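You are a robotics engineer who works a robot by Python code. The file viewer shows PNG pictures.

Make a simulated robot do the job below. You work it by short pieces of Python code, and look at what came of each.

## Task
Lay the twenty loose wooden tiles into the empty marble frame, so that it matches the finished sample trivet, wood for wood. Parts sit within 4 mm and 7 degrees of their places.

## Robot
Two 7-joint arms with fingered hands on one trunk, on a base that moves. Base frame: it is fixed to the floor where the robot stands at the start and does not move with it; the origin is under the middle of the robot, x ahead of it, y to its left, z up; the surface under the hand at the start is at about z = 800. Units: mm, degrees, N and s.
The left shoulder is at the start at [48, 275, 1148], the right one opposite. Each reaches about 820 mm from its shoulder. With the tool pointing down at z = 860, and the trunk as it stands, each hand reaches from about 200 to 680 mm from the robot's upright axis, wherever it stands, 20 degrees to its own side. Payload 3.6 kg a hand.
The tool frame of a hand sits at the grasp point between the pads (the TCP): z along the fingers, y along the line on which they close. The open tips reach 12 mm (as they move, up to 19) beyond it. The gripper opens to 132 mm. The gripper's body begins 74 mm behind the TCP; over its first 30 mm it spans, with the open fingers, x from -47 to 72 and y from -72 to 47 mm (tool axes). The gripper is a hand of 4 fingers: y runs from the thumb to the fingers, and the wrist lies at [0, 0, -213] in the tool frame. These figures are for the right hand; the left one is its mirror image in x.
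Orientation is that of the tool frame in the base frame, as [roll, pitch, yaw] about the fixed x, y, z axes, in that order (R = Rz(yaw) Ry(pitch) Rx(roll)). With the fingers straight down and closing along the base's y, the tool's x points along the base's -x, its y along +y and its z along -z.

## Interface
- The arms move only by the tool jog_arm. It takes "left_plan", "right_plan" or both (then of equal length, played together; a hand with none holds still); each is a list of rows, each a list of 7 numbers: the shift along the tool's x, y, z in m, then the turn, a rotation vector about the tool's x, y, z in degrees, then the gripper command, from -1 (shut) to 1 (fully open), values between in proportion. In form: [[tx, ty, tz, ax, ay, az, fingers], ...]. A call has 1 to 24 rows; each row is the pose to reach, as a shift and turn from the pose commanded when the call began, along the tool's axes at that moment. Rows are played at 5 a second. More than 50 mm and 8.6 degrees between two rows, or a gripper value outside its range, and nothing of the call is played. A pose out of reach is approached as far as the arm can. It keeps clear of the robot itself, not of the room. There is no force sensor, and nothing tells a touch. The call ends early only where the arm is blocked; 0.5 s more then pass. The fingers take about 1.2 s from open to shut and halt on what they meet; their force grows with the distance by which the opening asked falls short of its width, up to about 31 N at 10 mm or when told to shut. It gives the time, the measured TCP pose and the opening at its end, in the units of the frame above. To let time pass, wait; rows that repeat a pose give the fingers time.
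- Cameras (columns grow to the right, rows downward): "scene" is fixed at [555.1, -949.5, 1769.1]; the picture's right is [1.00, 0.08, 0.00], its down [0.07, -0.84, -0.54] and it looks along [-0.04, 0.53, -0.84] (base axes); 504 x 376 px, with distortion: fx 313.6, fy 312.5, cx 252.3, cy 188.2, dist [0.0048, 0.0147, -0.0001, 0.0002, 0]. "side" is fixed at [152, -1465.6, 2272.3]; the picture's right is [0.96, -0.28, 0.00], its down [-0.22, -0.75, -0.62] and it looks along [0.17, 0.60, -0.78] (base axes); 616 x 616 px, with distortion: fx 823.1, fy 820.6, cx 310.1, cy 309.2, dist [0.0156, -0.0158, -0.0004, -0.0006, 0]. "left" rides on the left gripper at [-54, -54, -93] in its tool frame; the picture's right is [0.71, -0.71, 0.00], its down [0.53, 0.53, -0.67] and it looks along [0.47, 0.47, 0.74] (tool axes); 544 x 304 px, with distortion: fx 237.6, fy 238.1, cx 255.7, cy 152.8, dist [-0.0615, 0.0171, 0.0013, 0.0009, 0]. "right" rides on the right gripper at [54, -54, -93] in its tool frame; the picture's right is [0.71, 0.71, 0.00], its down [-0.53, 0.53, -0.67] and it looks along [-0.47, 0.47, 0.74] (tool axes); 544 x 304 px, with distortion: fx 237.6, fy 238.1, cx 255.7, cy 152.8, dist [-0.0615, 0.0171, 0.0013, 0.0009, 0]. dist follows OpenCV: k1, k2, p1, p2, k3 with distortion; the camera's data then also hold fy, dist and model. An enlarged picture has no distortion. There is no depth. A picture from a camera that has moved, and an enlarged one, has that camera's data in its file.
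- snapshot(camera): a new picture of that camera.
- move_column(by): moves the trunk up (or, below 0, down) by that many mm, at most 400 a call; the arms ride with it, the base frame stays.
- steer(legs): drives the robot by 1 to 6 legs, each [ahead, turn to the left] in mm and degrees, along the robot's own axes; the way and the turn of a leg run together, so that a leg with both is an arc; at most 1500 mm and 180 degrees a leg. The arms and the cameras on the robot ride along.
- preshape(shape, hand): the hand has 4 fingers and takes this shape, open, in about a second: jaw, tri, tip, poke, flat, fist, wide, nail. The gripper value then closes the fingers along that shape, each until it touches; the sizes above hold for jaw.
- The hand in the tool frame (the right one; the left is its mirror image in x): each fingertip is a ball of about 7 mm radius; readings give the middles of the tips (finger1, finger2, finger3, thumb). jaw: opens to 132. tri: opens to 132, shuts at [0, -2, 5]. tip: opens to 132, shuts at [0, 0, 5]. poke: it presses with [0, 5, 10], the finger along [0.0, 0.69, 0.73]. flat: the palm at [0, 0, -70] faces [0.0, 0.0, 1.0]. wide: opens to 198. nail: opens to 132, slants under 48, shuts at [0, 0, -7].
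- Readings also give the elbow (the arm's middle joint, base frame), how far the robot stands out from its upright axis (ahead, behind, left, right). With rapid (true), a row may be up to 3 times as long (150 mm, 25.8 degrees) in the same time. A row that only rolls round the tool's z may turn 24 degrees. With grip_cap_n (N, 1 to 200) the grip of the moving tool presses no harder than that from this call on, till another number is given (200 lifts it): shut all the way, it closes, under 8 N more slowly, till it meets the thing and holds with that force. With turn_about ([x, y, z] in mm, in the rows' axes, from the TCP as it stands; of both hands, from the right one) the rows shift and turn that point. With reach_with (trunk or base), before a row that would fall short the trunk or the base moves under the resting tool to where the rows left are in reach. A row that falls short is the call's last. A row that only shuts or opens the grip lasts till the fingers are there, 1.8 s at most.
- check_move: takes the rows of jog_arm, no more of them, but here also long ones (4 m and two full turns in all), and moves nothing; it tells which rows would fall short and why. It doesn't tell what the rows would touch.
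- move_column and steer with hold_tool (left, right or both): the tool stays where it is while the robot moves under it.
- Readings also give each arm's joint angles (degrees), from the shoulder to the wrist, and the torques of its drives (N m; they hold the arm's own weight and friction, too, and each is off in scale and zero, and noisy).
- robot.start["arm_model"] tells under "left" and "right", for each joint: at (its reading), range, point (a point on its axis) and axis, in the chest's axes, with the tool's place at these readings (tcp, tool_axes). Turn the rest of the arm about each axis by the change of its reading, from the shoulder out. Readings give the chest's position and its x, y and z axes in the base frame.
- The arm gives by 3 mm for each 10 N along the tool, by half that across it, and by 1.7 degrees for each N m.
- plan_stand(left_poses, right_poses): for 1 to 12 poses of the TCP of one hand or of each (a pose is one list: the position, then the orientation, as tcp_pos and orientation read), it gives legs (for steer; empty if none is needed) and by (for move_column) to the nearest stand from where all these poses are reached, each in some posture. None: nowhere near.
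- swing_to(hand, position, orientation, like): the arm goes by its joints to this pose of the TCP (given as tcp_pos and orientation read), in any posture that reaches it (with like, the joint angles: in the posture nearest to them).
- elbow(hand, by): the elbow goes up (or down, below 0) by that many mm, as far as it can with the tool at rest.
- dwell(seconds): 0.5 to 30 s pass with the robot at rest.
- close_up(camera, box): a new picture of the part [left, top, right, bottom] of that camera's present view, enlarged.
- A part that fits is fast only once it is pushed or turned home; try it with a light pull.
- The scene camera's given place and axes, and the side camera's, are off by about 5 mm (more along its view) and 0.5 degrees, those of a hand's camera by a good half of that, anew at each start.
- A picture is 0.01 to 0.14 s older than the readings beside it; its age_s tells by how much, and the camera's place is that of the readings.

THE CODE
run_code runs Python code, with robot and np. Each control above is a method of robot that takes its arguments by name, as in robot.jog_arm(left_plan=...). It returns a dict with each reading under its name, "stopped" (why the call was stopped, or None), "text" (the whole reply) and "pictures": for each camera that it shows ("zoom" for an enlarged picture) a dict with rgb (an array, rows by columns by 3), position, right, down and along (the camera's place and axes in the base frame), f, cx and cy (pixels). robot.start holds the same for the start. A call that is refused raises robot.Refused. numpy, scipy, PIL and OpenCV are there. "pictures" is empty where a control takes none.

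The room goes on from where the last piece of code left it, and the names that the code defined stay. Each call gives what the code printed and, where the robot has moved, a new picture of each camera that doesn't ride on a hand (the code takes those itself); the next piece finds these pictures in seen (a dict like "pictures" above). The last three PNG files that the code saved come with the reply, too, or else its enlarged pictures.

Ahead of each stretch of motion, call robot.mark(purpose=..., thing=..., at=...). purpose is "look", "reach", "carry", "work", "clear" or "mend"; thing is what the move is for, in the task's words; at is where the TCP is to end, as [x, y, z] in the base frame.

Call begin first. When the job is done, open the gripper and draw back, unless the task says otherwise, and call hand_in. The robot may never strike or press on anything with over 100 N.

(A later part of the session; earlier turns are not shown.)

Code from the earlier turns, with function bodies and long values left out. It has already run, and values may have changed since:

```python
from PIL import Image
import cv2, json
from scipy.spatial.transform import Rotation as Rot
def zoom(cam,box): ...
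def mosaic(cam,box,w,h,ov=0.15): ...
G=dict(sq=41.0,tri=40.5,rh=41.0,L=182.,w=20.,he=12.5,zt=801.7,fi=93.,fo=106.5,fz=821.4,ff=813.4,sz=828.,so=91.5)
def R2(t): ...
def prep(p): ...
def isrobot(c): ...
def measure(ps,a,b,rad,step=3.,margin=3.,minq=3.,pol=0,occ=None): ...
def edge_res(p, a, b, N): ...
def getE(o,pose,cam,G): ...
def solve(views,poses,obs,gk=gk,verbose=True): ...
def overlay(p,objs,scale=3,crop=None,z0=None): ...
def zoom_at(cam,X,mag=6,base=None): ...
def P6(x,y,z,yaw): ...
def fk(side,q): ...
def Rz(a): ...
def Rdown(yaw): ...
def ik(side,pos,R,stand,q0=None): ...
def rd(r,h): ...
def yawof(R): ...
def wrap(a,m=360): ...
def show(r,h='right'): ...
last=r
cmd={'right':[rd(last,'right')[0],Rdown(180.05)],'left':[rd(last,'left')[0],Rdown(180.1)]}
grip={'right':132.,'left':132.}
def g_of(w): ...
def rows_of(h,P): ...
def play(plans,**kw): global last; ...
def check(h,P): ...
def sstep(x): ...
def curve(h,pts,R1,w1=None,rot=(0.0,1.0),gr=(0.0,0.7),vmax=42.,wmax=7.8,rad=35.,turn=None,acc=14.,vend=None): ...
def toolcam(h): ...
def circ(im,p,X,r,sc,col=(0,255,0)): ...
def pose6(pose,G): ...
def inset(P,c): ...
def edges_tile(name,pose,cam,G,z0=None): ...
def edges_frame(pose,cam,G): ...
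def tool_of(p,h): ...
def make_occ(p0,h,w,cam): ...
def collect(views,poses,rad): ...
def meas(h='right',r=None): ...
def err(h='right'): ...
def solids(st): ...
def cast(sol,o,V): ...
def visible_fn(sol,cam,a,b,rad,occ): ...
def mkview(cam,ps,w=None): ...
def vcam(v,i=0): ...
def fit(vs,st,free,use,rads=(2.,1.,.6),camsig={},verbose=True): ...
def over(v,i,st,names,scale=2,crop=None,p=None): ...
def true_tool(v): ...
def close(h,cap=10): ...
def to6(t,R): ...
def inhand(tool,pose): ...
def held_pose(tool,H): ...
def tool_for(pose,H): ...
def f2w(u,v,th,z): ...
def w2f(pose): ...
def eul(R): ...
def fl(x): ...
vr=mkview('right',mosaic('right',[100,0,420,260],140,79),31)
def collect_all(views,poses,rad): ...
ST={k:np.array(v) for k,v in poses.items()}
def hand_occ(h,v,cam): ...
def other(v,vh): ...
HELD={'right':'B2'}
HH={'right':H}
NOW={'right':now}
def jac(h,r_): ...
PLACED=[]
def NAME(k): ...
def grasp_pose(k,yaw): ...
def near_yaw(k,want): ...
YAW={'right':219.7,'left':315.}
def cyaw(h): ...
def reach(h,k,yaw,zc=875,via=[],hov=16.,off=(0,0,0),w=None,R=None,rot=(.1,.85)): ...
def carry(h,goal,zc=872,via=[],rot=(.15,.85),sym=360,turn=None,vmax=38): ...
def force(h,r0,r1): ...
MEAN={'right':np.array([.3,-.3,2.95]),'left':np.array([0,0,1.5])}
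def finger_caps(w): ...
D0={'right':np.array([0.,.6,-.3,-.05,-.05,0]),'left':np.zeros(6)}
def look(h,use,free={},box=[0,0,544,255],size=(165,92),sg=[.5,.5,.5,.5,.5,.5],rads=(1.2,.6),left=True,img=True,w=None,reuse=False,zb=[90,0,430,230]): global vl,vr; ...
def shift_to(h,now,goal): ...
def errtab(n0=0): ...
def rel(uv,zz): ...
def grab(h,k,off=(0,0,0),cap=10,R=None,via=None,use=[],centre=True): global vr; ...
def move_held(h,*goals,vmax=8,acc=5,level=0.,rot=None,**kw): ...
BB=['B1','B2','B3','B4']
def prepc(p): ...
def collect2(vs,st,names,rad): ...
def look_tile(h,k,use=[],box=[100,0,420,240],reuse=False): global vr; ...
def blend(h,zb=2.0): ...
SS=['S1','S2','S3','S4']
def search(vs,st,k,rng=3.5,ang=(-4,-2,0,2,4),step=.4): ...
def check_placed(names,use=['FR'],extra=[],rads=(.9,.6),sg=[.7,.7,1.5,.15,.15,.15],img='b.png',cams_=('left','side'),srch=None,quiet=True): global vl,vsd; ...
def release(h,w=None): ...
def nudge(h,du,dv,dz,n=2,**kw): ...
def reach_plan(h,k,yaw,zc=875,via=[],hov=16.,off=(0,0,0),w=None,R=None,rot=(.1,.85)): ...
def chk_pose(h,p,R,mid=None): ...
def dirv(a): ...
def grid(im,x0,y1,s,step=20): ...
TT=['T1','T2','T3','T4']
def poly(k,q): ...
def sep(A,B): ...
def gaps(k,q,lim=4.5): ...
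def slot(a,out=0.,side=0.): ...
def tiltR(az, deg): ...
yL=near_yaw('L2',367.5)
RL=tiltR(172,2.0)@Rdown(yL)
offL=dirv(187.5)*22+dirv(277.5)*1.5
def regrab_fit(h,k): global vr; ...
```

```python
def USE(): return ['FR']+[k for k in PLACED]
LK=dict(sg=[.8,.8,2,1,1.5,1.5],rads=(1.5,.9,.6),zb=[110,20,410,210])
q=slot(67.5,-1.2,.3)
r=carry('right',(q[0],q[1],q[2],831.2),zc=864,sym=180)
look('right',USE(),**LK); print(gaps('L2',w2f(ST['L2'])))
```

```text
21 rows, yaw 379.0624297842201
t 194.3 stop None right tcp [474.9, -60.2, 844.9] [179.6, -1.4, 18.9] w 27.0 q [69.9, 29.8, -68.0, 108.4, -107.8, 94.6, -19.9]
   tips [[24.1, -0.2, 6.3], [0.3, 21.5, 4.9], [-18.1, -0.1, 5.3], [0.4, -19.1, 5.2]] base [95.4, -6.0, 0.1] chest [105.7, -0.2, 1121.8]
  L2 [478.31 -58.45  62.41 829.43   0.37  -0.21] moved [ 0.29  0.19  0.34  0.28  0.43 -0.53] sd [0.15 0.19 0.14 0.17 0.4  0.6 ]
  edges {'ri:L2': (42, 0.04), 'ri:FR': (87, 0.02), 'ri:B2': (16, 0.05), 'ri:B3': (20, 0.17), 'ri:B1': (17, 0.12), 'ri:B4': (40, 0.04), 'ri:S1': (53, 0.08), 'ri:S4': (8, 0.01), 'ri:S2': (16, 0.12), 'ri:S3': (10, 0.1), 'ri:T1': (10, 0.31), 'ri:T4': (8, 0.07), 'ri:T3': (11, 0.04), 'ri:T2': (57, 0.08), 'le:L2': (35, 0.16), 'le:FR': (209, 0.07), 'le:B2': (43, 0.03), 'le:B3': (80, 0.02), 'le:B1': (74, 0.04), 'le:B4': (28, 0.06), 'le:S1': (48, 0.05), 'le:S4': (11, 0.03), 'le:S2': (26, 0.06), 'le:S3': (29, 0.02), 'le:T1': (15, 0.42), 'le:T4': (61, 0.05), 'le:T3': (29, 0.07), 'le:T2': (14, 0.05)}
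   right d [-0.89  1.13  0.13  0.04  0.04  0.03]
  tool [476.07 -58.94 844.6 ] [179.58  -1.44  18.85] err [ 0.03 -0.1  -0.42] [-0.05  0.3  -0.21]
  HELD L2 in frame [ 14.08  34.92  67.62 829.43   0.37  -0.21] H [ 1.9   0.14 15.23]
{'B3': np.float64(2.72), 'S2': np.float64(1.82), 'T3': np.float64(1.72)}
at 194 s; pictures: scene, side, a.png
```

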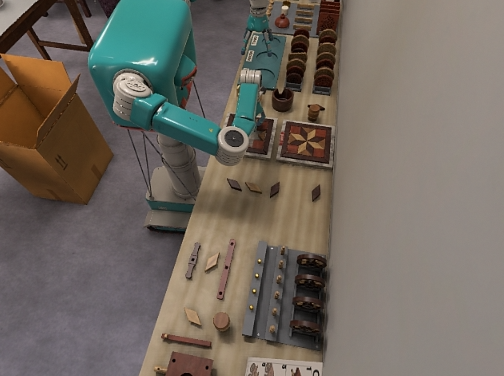

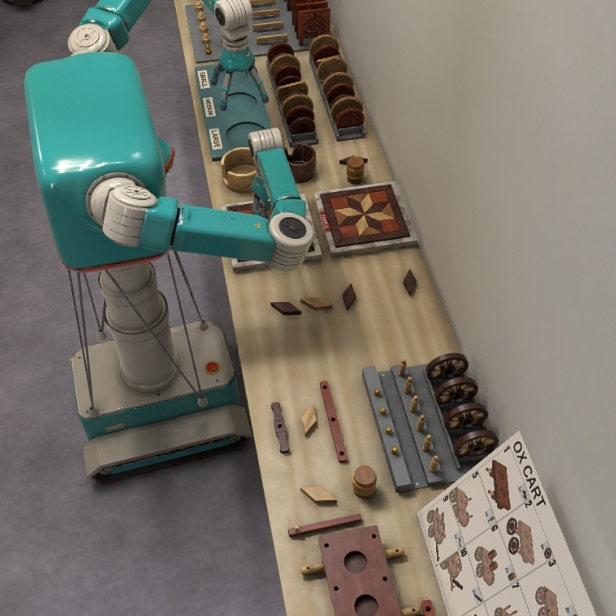

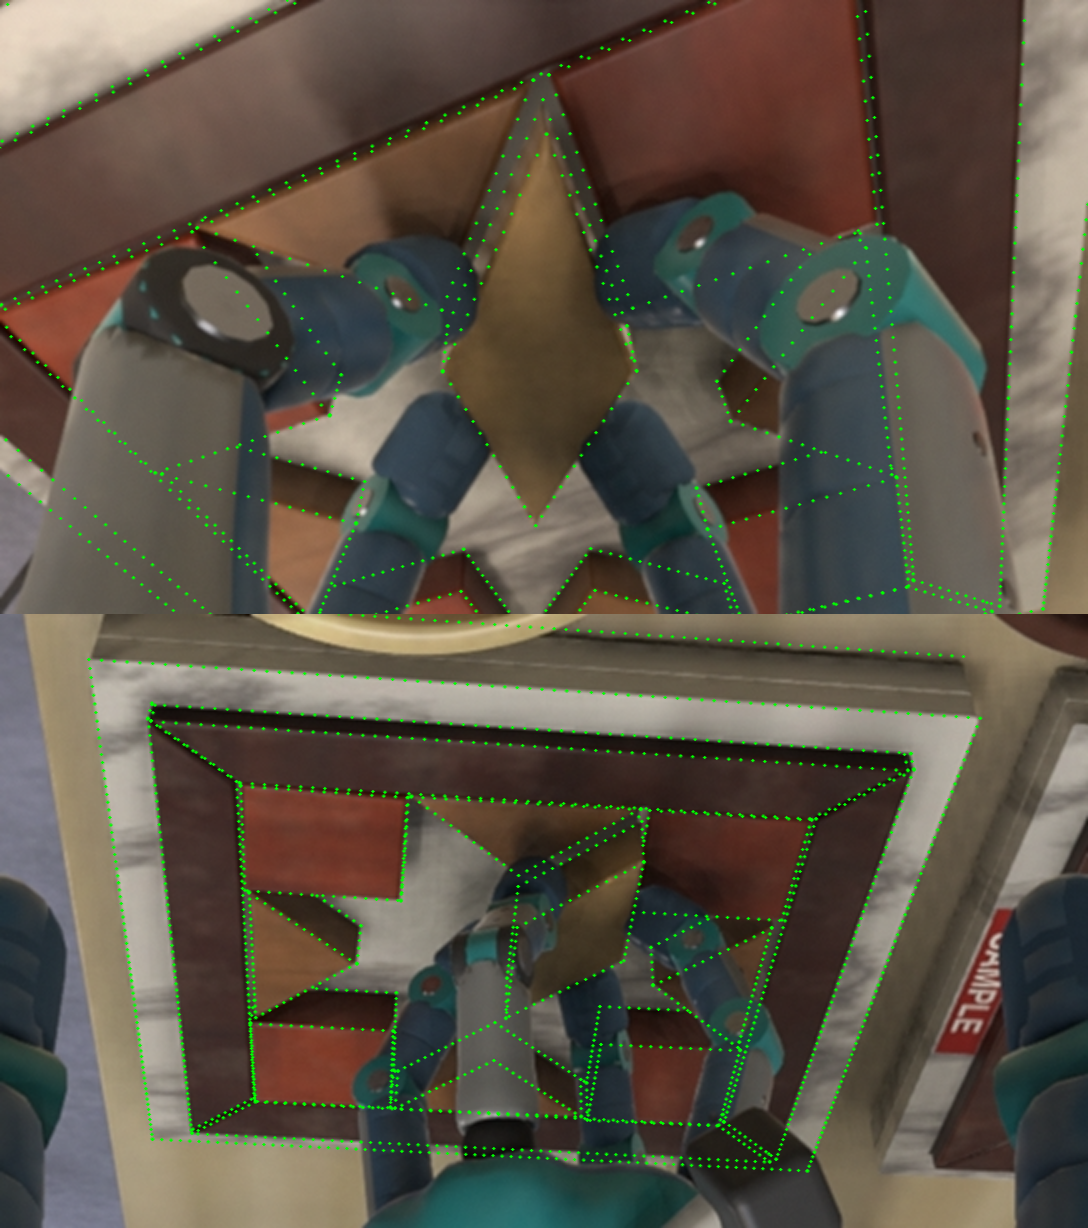

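```python
def slide(h,steps,dth=0.,**kw):
    p,R=cmd[h]; D=[np.r_[R2(ST['FR'][2])@s[:2],s[2]] for s in map(np.array,steps)]; n=len(D)
    r=play({h:[(p+d,Rz(dth*min(1,(i+1)/max(1,n-2)))@R,grip[h]) for i,d in enumerate(D)]},**kw)
    if HELD.get(h):
        ST[HELD[h]][:2]+=D[-1][:2]; ST[HELD[h]][3]+=D[-1][2]
    NOW[h]=(NOW[h][0]+D[-1],Rz(dth)@NOW[h][1]); YAW[h]+=dth; return r
def G_(k): print('  gaps',{o:float(v) for o,v in gaps(k,w2f(ST[k])).items()})
r0=last
slide('right',[(0.05,0.1,-1.8),(0.25,0.7,-3.7),(0.6,1.7,-5.0),(0.95,2.6,-5.7)],grip_cap_n=3)
print(force('right',r0,last))
look('right',USE(),**LK); G_('L2')
```

```text
[ 0.05 -0.02  1.1 ]
  L2 [480.98 -56.34  62.58 825.56   0.06  -0.82] moved [ 0.1   0.04  0.17  0.22 -0.31 -0.59] sd [0.14 0.18 0.15 0.19 0.44 0.64]
  edges {'ri:L2': (37, 0.03), 'ri:FR': (80, 0.03), 'ri:B2': (17, 0.04), 'ri:B3': (20, 0.14), 'ri:B1': (16, 0.12), 'ri:B4': (37, 0.03), 'ri:S1': (57, 0.06), 'ri:S4': (3, 0.01), 'ri:S2': (7, 0.04), 'ri:S3': (15, 0.07), 'ri:T1': (12, 0.28), 'ri:T4': (7, 0.07), 'ri:T3': (10, 0.04), 'ri:T2': (58, 0.09), 'le:L2': (26, 0.16), 'le:FR': (206, 0.08), 'le:B2': (37, 0.04), 'le:B3': (80, 0.03), 'le:B1': (74, 0.04), 'le:B4': (26, 0.06), 'le:S1': (49, 0.05), 'le:S4': (11, 0.04), 'le:S2': (19, 0.07), 'le:S3': (29, 0.02), 'le:T1': (24, 0.22), 'le:T4': (61, 0.05), 'le:T3': (26, 0.08), 'le:T2': (11, 0.05)}
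   right d [ 0.62  1.04  1.02  0.03  0.07 -0.04]
  tool [478.63 -56.88 840.51] [179.57  -1.45  18.85] err [ 1.42 -0.55  1.19] [-0.05  0.28 -0.21]
  HELD L2 in frame [ 16.54  37.26  67.79 825.56   0.06  -0.82] H [ 2.01  0.13 15.01]
  gaps {'B3': 0.34, 'S2': -0.62, 'T3': 1.84}
at 196 s; pictures: scene, side, a.png
```

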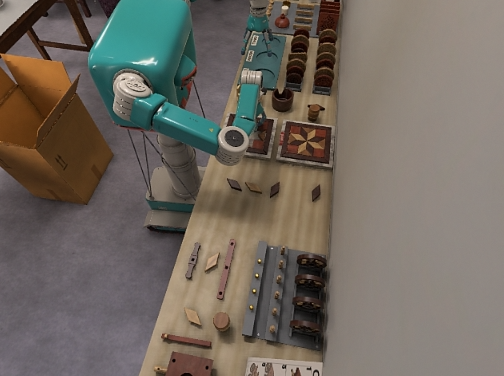

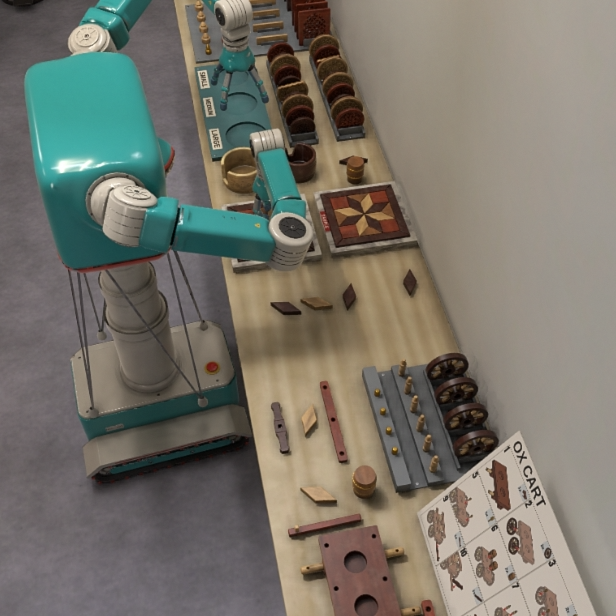

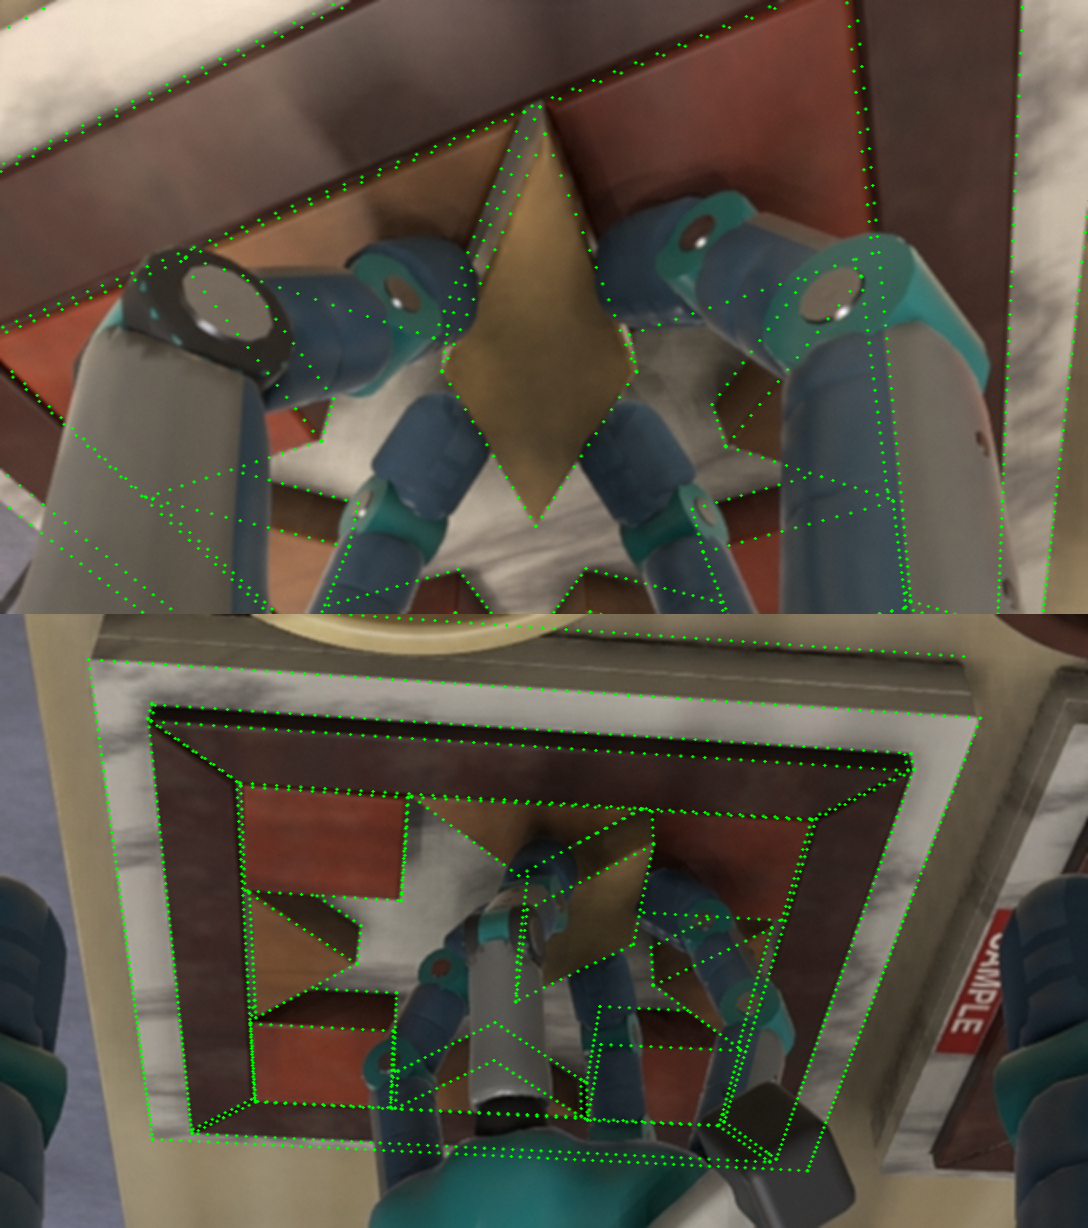

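```python
release('right',35.5)
def after(h,k,free=[]):
    global vr
    vr=mkview(h,mosaic(h,[0,0,544,255],165,92),last[h+'_gripper_width']); vr['d']=D0[h].copy()
    oth=[o for o in USE() if o!=k and o not in free]
    for rad in (2.5,1.2,.7): fit([vr],ST,{},oth,rads=(rad,),verbose=False)
    print(search([vr],ST,k,rng=3,ang=(-4,-2,-1,0,1,2,4),step=.3))
    fit([vr],ST,{o:[.7,.7,1.5,.15,.15,.15] for o in [k]+free},oth,rads=(.9,.6),verbose=False)
    for o in [k]+free: print('  PLACED',o,w2f(ST[o]))
    G_(k); NOW[h]=true_tool(vr)
    Image.fromarray(over(vr,0,ST,[k]+free,p=zoom(h,[130,20,390,190]))).save('c.png')
after('right','L2',['S2'])
Image.fromarray(cv2.resize(zoom('left',[190,155,320,238])['rgb'],None,fx=2,fy=2,interpolation=cv2.INTER_CUBIC)).save('b.png')
```

```text
t 196.6 w 33.6 [[26.4, -0.3, 6.2], [0.1, 24.1, 5.8], [-23.7, -0.8, 5.3], [0.4, -23.6, 5.7]]
(array([-1.2, -0.6]), 2)
  PLACED L2 [ 15.43  36.68  70.76 814.7    0.01   0.01]
  PLACED S2 [ 51.04  51.34   1.63 814.68   0.01  -0.09]
  gaps {'B3': 0.23, 'S2': 0.8, 'T3': -0.18}
at 197 s; pictures: scene, side, c.png, b.png
```

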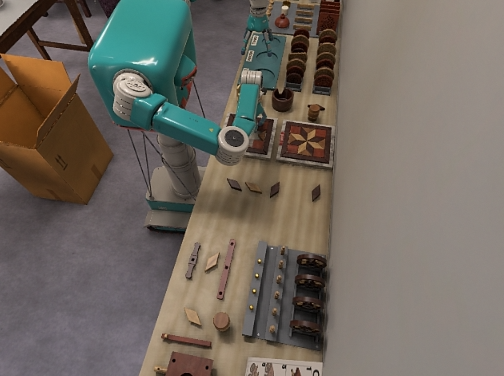

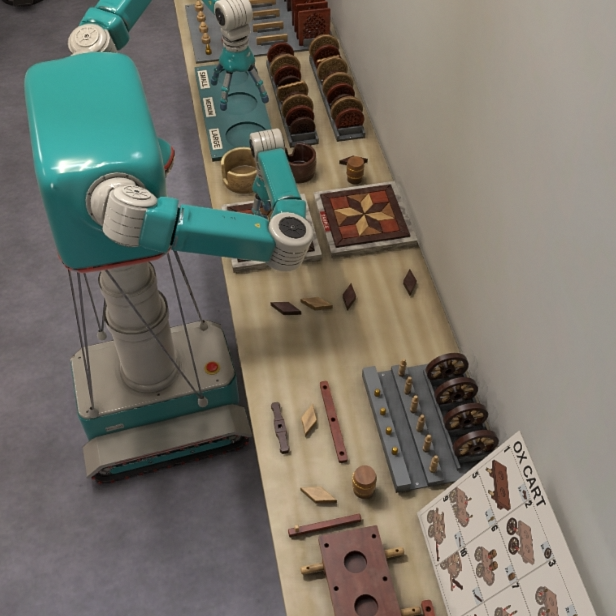

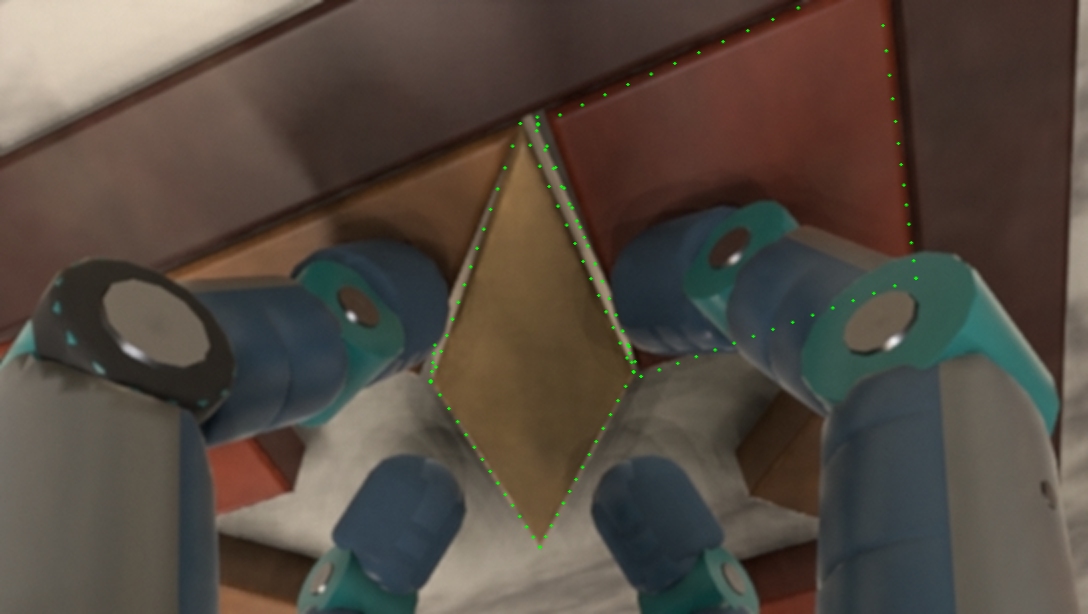

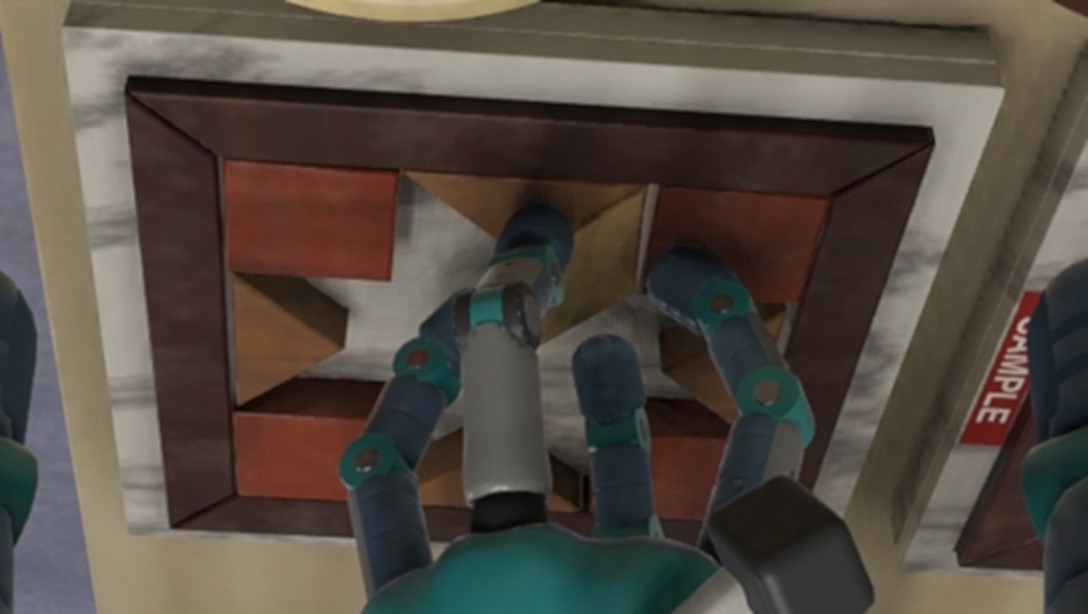

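```python
yD=near_yaw('D3',385); offD=dirv(205.4)*8+dirv(295.4)*1.
P=reach_plan('right','D3',yD,zc=866,hov=18,off=offD,w=58); t=check('right',P); print(yD,t)
if t.startswith('every'):
    r=reach('right','D3',yD,zc=866,hov=18,off=offD,w=58)
    look_tile('right','D3',use=[])
    check_placed(TT+SS+['L2'],use=['FR']+BB,srch=['S2'])
```

```text
385.4164356659497 every row is in reach
right fingertips at the last pose, as now bent (base frame): [[749.0, -333.0, 828.0], [736.0, -367.0, 828.0], [704.0, -354.0, 829.0], [715.0, -322.0, 828.0]]
15 rows
t 199.9 stop None right tcp [726.2, -344.3, 835.6] [180.0, 0.3, 25.4] w 55.7 q [75.3, 35.9, -64.4, 33.3, -98.5, 84.1, -104.4]
   tips [[36.2, 0.0, 6.1], [0.4, 36.2, 6.6], [-36.1, -0.2, 4.6], [0.3, -35.5, 5.5]] base [95.4, -6.0, 0.1] chest [105.8, -0.2, 1121.8]
  D3 [ 733.5  -338.18   70.43] moved [0.89 0.62 0.01] sd [0.39 0.43 0.22]
  edges {'ri:D3': (44, 0.03)}
   right d [-0.36  0.62  0.05 -0.05 -0.03 -0.01]
  tool [ 726.74 -342.82  835.77] [179.98   0.39  25.38] err [1.22 0.31 1.77]
  PLACED T1 [ 60.17  -1.64  90.4  814.48  -0.01  -0.02]
  PLACED T2 [ -0.84 -61.91   0.94 814.87  -0.01  -0.12]
  PLACED T3 [   0.04   61.85 -179.25  814.89   -0.02    0.03]
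  PLACED T4 [-61.26   1.13 -89.88 814.9   -0.06  -0.02]
  PLACED S1 [-51.63 -50.75   0.29 815.    -0.02  -0.09]
  PLACED S2 [ 51.05  51.44  -0.27 814.64   0.06  -0.03]
  PLACED S3 [-51.24  51.01  -0.68 814.86  -0.07  -0.08]
  PLACED S4 [ 50.41 -52.11  90.3  814.84  -0.3    0.22]
  PLACED L2 [ 15.22  35.72  70.92 814.67  -0.    -0.  ]
at 200 s; pictures: scene, side, a.png, b.png
```

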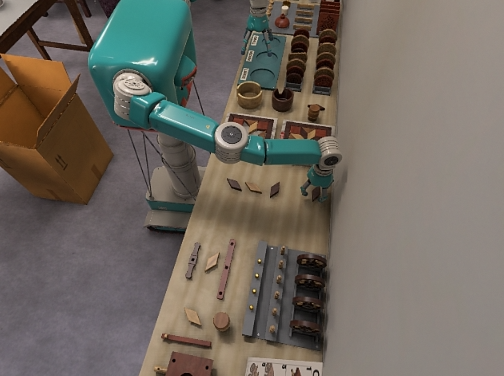

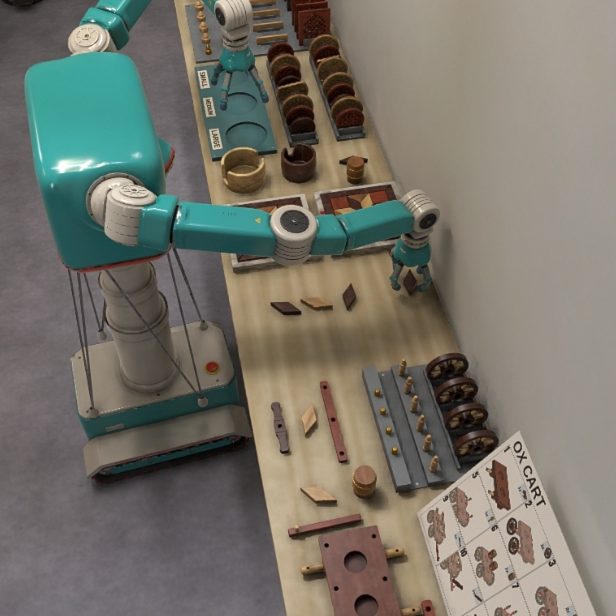

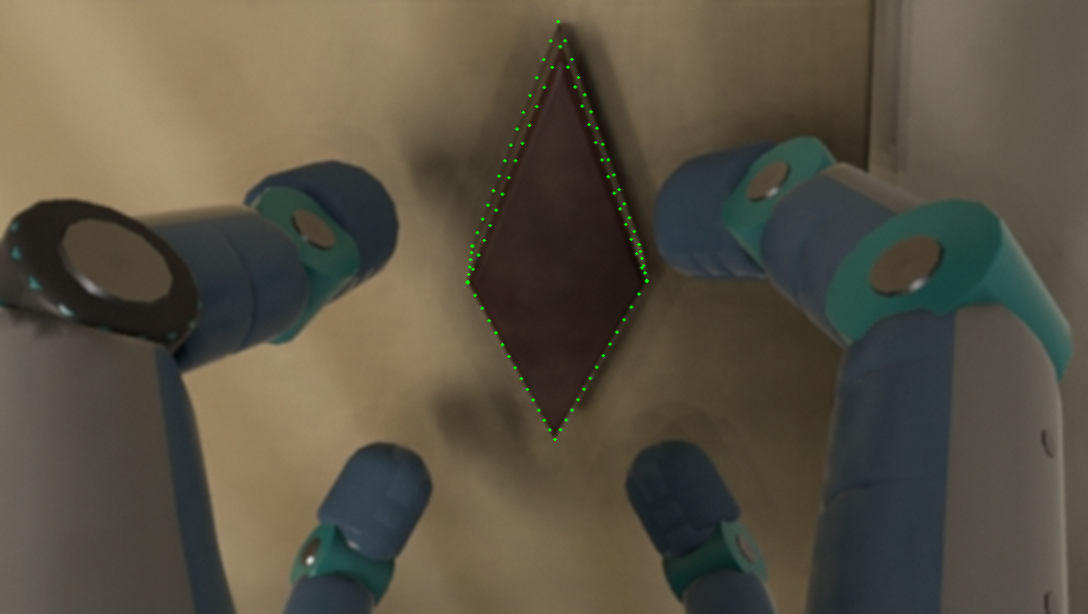

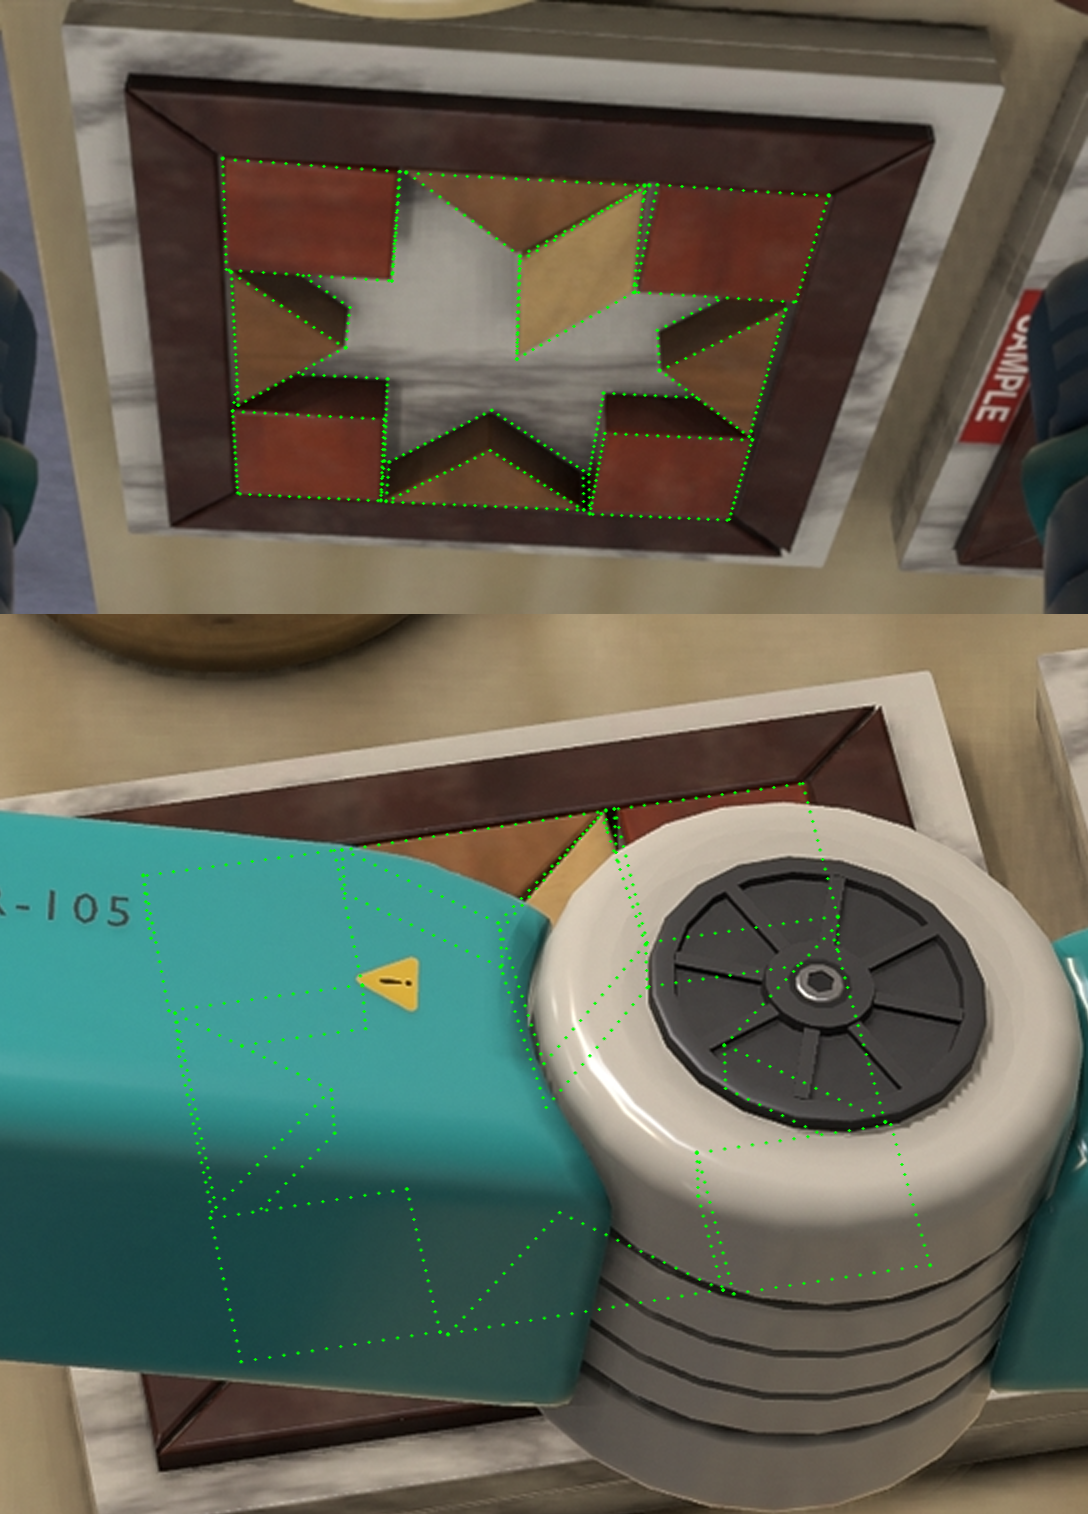

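```python
blend('right',1.6); print(NOW['right'][0]); grab('right','D3',off=offD,cap=5); regrab_fit('right','D3')
check_placed(TT+SS+['L2'],use=['FR']+BB,srch=[],cams_=('left',),img='a.png')
from scipy.optimize import minimize
def pgap(k,q,OB): 
    A=poly(k,q); return np.array([sep(A,B) for B in OB])
def best_path(k,a,ch,shifts,dmax=15,cap=4):
    OB=[poly(o,w2f(ST[o])) for o in PLACED if o!=k]; q0=slot(a,1.0); e=dirv(ch)[:2]; n=dirv(ch+90)[:2]; out=[]
    OB=[B for B in OB if sep(poly(k,q0),B)<45]
    for s in shifts:
        f=lambda x: -min(cap,pgap(k,np.r_[q0[:2]-s*e+x[0]*n,a+np.clip(x[1],-dmax,dmax)],OB).min())+.002*x[1]**2
        b=min((minimize(f,[0,t],method='Nelder-Mead',options=dict(initial_simplex=[[0,t],[1,t],[0,t+2]],xatol=.02,fatol=.005)) for t in(-6,0,6)),key=lambda r:r.fun)
        q=np.r_[q0[:2]-s*e+b.x[0]*n,a+np.clip(b.x[1],-dmax,dmax)]; out.append(q); print(s,'lat %.2f'%b.x[0],q,'gap %.2f'%pgap(k,q,OB).min())
    return out
QP=best_path('D3',22.5,45,[0,3,6,10,15,20,25,30,35,40])
```

```text
[ 726.74 -342.82  835.81]
4 rows; at grasp [-0.72 -0.62  0.06]
t 202.6 stop None right tcp [725.4, -344.0, 817.4] [180.0, 0.3, 25.4] w 29.9 q [74.1, 34.7, -64.7, 31.7, -98.7, 82.3, -105.3]
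   tips [[20.4, 0.2, 5.2], [0.1, 20.0, 4.8], [-21.8, 0.1, 4.8], [0.5, -20.6, 4.7]] base [95.4, -6.0, 0.1] chest [105.8, -0.1, 1121.7]
  D3 [ 725.78 -342.78   67.95  802.01   -0.05   -0.01] moved [-0.64 -0.16 -2.48  0.01 -0.05 -0.01] sd [0.45 0.52 0.2  0.1  0.19 0.2 ]
  edges {'ri:D3': (43, 0.04)}
   right d [ 0.11 -0.22  0.13  0.02  0.01 -0.  ]
  H [-0.97  0.1  15.76] tool [ 726.69 -342.22  817.77]
(array([-0.6, -0.9]), 0)
  D3 [ 725.49 -343.13   67.92  802.01   -0.05   -0.  ] moved [ 0.3   0.55 -0.03  0.01 -0.05 -0.  ] sd [0.46 0.52 0.21 0.1  0.19 0.2 ]
  edges {'ri:D3': (42, 0.03)}
   right d [-0.02  0.01  0.17  0.01 -0.   -0.  ]
  H [-1.11  0.23 15.92] tool [ 726.47 -342.38  817.92]
  PLACED T1 [ 60.19  -1.69  90.44 814.45   0.    -0.02]
  PLACED T2 [ -0.89 -61.96   0.96 814.86  -0.    -0.16]
  PLACED T3 [   0.12   61.79 -179.11  814.9    -0.07    0.02]
  PLACED T4 [-61.26   1.12 -89.87 814.9   -0.07  -0.02]
  PLACED S1 [-51.63 -50.76   0.32 815.01  -0.02  -0.1 ]
  PLACED S2 [ 51.18  51.39  -0.12 814.63   0.11  -0.04]
  PLACED S3 [-51.21  51.01  -0.59 814.87  -0.07  -0.08]
  PLACED S4 [ 50.37 -52.11  90.25 814.83  -0.35   0.27]
  PLACED L2 [ 15.17  35.69  71.08 814.66   0.02  -0.03]
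0 lat -0.29 [36.97 15.03 24.41] gap 0.12
3 lat 0.19 [34.52 13.24 26.08] gap 0.46
6 lat 0.03 [32.51 11.01 26.09] gap 0.43
10 lat -0.22 [29.86  8.   26.08] gap 0.43
15 lat -0.54 [26.54  4.24 26.11] gap 0.43
20 lat -1.56 [23.73 -0.01 31.6 ] gap 0.63
25 lat -2.99 [21.2  -4.56 37.5 ] gap 1.35
30 lat -3.80 [18.25 -8.67 37.5 ] gap 1.86
35 lat -4.62 [ 15.29 -12.79  37.5 ] gap 2.36
40 lat -4.67 [ 11.79 -16.35  37.5 ] gap 3.61
at 203 s; pictures: scene, side, b.png, a.png
```

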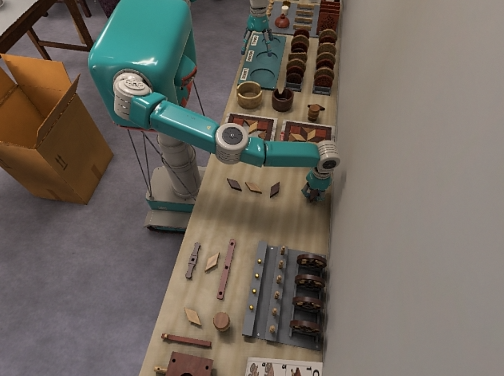

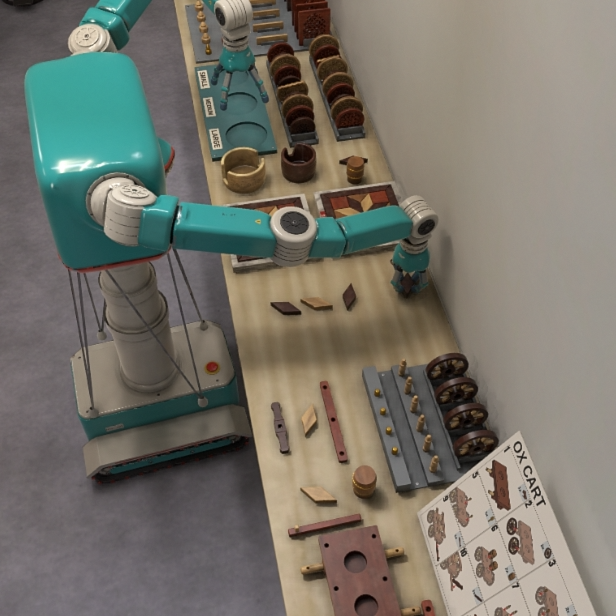

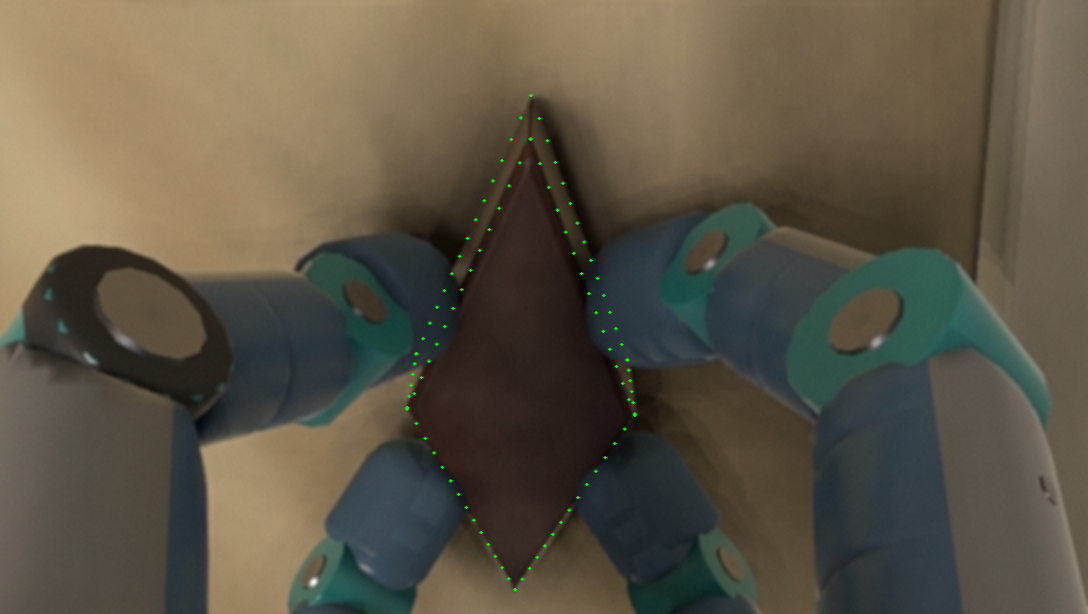

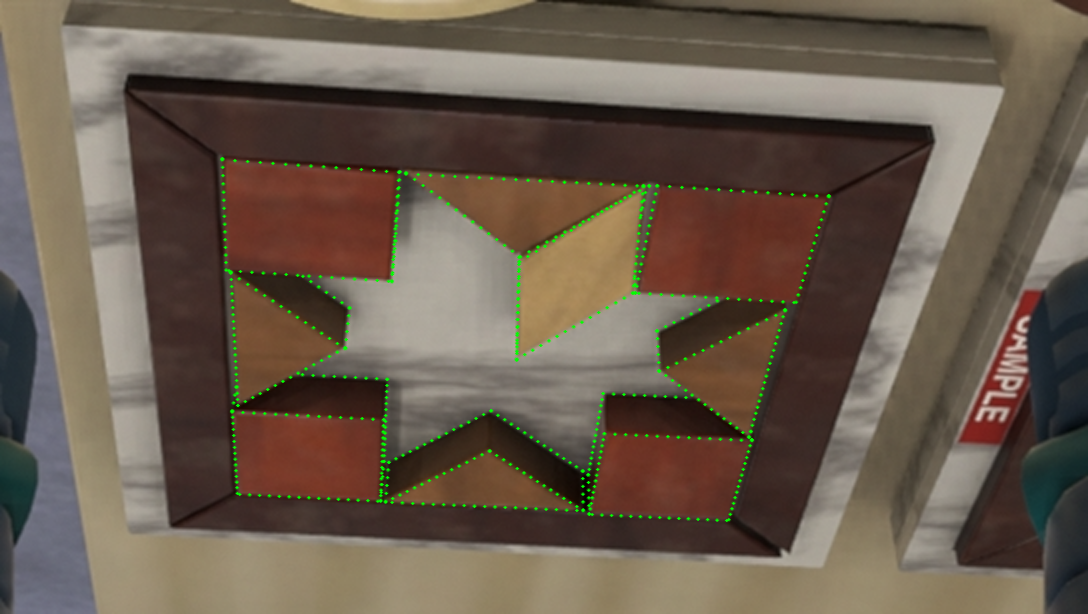

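```python
r=carry('right',(15.3,-12.8,37.5,830.5),zc=864,sym=180,rot=(.25,.9))
look('right',USE(),**LK); G_('D3')
```

```text
17 rows, yaw 349.77178127280314
t 206.5 stop None right tcp [475.4, -106.6, 847.2] [179.8, 0.6, -10.3] w 29.6 q [66.5, 37.2, -65.4, 112.3, -105.6, 95.3, 4.9]
   tips [[20.4, 0.2, 5.2], [0.1, 20.0, 4.8], [-21.0, -0.3, 3.8], [0.4, -19.8, 5.0]] base [95.4, -6.0, 0.1] chest [105.9, -1.0, 1123.0]
  D3 [ 476.08 -105.96   32.6   830.77   -0.12    0.11] moved [ 0.66  0.18  0.4   0.62  0.09 -0.18] sd [0.12 0.12 0.16 0.11 0.54 0.42]
  edges {'ri:D3': (46, 0.04), 'ri:FR': (92, 0.07), 'ri:B2': (36, 0.04), 'ri:B3': (39, 0.04), 'ri:B1': (40, 0.12), 'ri:B4': (31, 0.11), 'ri:S1': (49, 0.13), 'ri:S4': (9, 0.08), 'ri:S2': (18, 0.27), 'ri:S3': (16, 0.11), 'ri:T1': (27, 0.09), 'ri:T4': (18, 0.07), 'ri:T3': (30, 0.08), 'ri:T2': (24, 0.15), 'ri:L2': (34, 0.05), 'le:D3': (41, 0.19), 'le:FR': (232, 0.08), 'le:B2': (72, 0.06), 'le:B3': (70, 0.02), 'le:B1': (74, 0.04), 'le:B4': (38, 0.06), 'le:S1': (56, 0.05), 'le:S4': (17, 0.28), 'le:S2': (42, 0.07), 'le:S3': (29, 0.02), 'le:T1': (53, 0.16), 'le:T4': (61, 0.05), 'le:T3': (34, 0.05), 'le:T2': (6, 0.04), 'le:L2': (51, 0.06)}
   right d [ 1.14  1.05  0.39  0.04 -0.04  0.01]
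  tool [ 476.74 -106.07  846.05] [179.71   0.6  -10.32] err [ 0.62 -0.01  1.24] [-0.2   0.28 -0.09]
  HELD D3 in frame [ 16.18 -12.6   37.81 830.77  -0.12   0.11] H [-0.51 -0.06 15.28]
  gaps {'T1': 1.8, 'L2': 2.89}
at 207 s; pictures: scene, side, a.png
```

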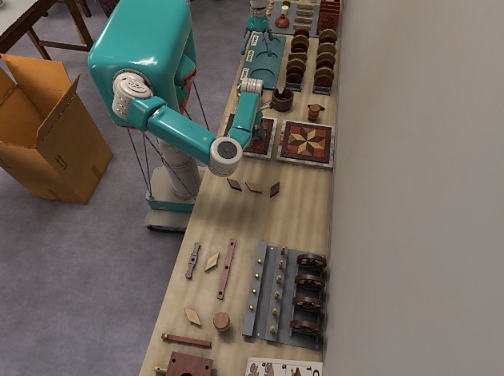

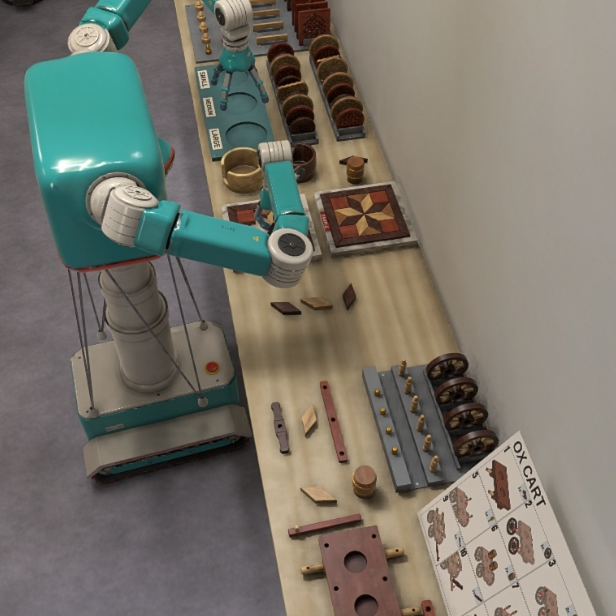

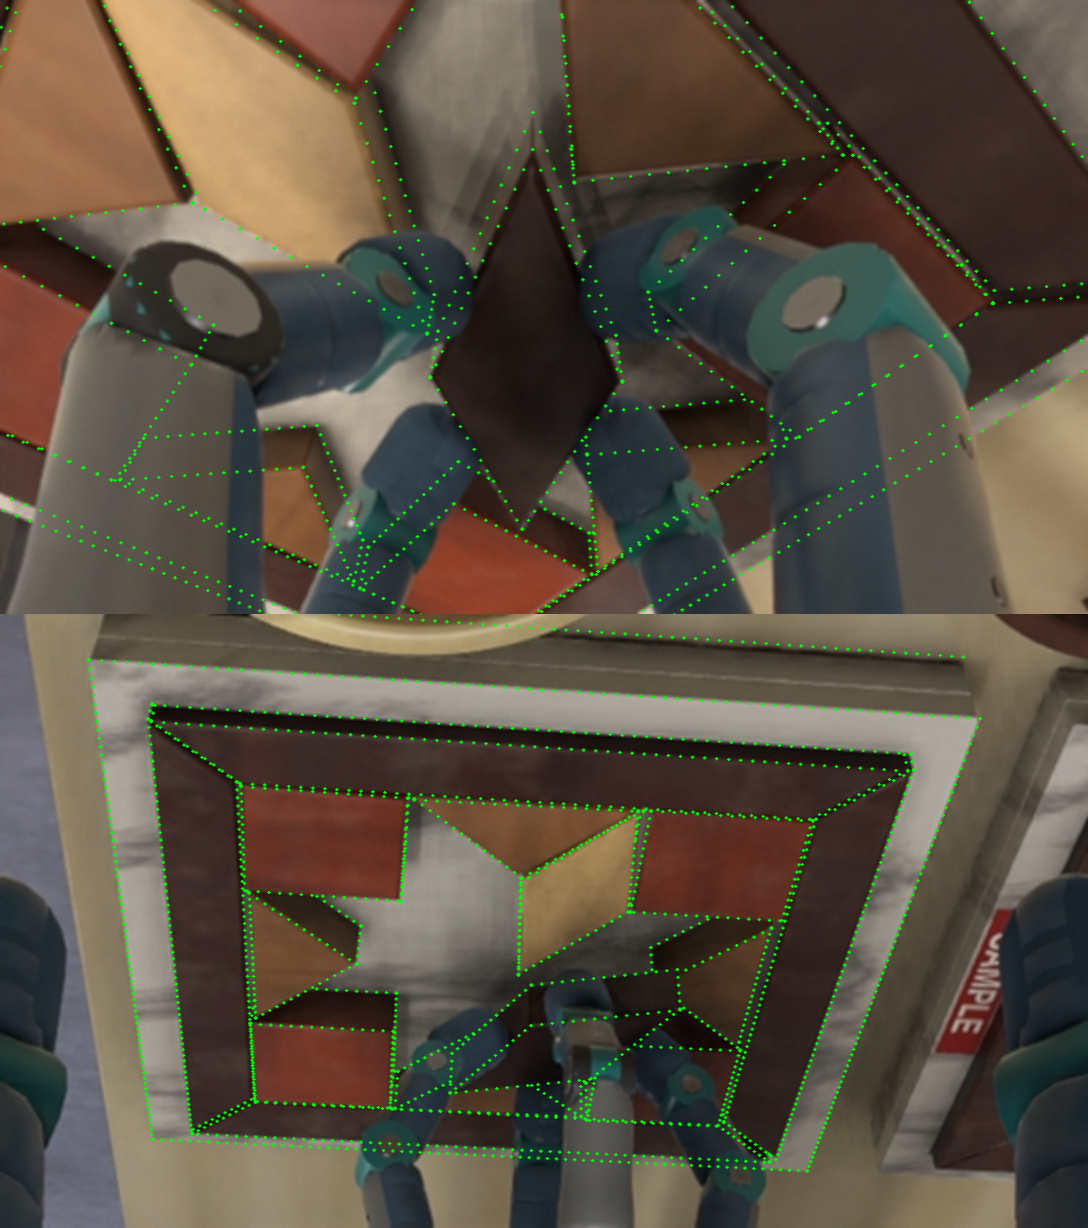

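```python
def glide(h,goals,e=None,**kw):
    k=HELD[h]; P=[]; tilt=ST[k][4:6]; cur=NOW[h][0]-cmd[h][0]
    if e is None: e=np.r_[.6*cur[:2]+.4*MEAN[h][:2],.3*cur[2]+.7*1.45]
    y0=cyaw(h)
    for g_ in goals:
        q=f2w(*g_); q[2]=ST[k][2]+wrap(q[2]-ST[k][2],180); q[4:6]=tilt
        t,R=tool_for(q,HH[h]); P.append((t-e,R@NOW[h][1].T@cmd[h][1],grip[h]))
    r=play({h:P},**kw); YAW[h]+=wrap(cyaw(h)-y0); print(len(P),'rows; w',r[h+'_gripper_width'],'tips',r[h+'_fingertips']); return r
r0=last
path=[(15.7,-12.6,37.6,828.6),(15.6,-12.3,37.5,826.4),(17.0,-10.3,37.5,825.8),(19.4,-7.0,36.3,825.8),(21.8,-3.2,33,825.8),(24.0,0.8,29.3,825.8),(26.6,4.6,26,825.8),(29.6,8.3,24,825.8),(32.4,11.5,22.9,825.7),(34.6,13.9,22.5,825.6),(35.8,15.2,22.5,825.4),(36.2,15.6,22.5,825.2)]
for g_ in path: print(g_,{o:float(v) for o,v in gaps('D3',g_,3).items()})
glide('right',path,grip_cap_n=4)
print(force('right',r0,last))
look('right',[o for o in USE() if o not in('L2','T1')],**LK); G_('D3')
```

```text
(15.7, -12.6, 37.6, 828.6) {'T1': 2.14, 'L2': 2.54}
(15.6, -12.3, 37.5, 826.4) {'T1': 2.34, 'L2': 2.27}
(17.0, -10.3, 37.5, 825.8) {'T1': 2.12, 'L2': 2.0}
(19.4, -7.0, 36.3, 825.8) {'T1': 1.37, 'L2': 1.68}
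(21.8, -3.2, 33, 825.8) {'T1': 0.62, 'L2': 1.19}
(24.0, 0.8, 29.3, 825.8) {'T1': 0.56, 'L2': 0.49}
(26.6, 4.6, 26, 825.8) {'T1': 0.62, 'L2': 0.21}
(29.6, 8.3, 24, 825.8) {'T1': 0.82, 'L2': -0.83}
(32.4, 11.5, 22.9, 825.7) {'T1': 1.03, 'L2': -1.56}
(34.6, 13.9, 22.5, 825.6) {'S2': 2.4, 'T1': 0.91, 'L2': -1.9}
(35.8, 15.2, 22.5, 825.4) {'B2': 1.98, 'S2': 1.1, 'T1': 0.98, 'L2': -1.97}
(36.2, 15.6, 22.5, 825.2) {'B2': 1.58, 'S2': 0.7, 'T1': 0.98, 'L2': -1.97}
12 rows; w 30.2 tips [[20.4, 0.2, 5.2], [0.9, 20.9, 5.5], [-21.8, 0.2, 3.4], [0.4, -19.8, 5.0]]
[ 0.03  0.38 -0.15]
  D3 [498.81 -79.38  17.09 824.33   0.11   0.68] moved [-0.5   0.03 -0.06 -0.13  0.35  0.77] sd [0.15 0.16 0.19 0.15 0.64 0.44]
  edges {'ri:D3': (38, 0.04), 'ri:FR': (88, 0.06), 'ri:B2': (16, 0.03), 'ri:B3': (16, 0.04), 'ri:B1': (32, 0.04), 'ri:B4': (23, 0.07), 'ri:S1': (66, 0.11), 'ri:S4': (16, 0.08), 'ri:S2': (8, 0.19), 'ri:S3': (7, 0.05), 'ri:T4': (53, 0.08), 'ri:T3': (4, 0.07), 'ri:T2': (3, 0.11), 'le:D3': (21, 0.13), 'le:FR': (219, 0.08), 'le:B2': (33, 0.04), 'le:B3': (70, 0.04), 'le:B1': (74, 0.04), 'le:B4': (46, 0.06), 'le:S1': (60, 0.04), 'le:S4': (18, 0.07), 'le:S2': (32, 0.07), 'le:S3': (29, 0.02), 'le:T4': (61, 0.05), 'le:T3': (34, 0.05), 'le:T2': (34, 0.04)}
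   right d [ 0.23  1.45 -0.22 -0.02 -0.06  0.09]
  tool [499.86 -79.67 839.75] [179.68   0.34 -25.77] err [1.25 0.44 0.66] [-0.23  0.13 -0.23]
  HELD D3 in frame [ 36.4   15.93  22.3  824.33   0.11   0.68] H [-0.98  0.11 15.43]
  gaps {'B2': 1.33, 'S2': 0.43, 'T1': 0.96, 'L2': -2.17}
at 209 s; pictures: scene, side, a.png
```

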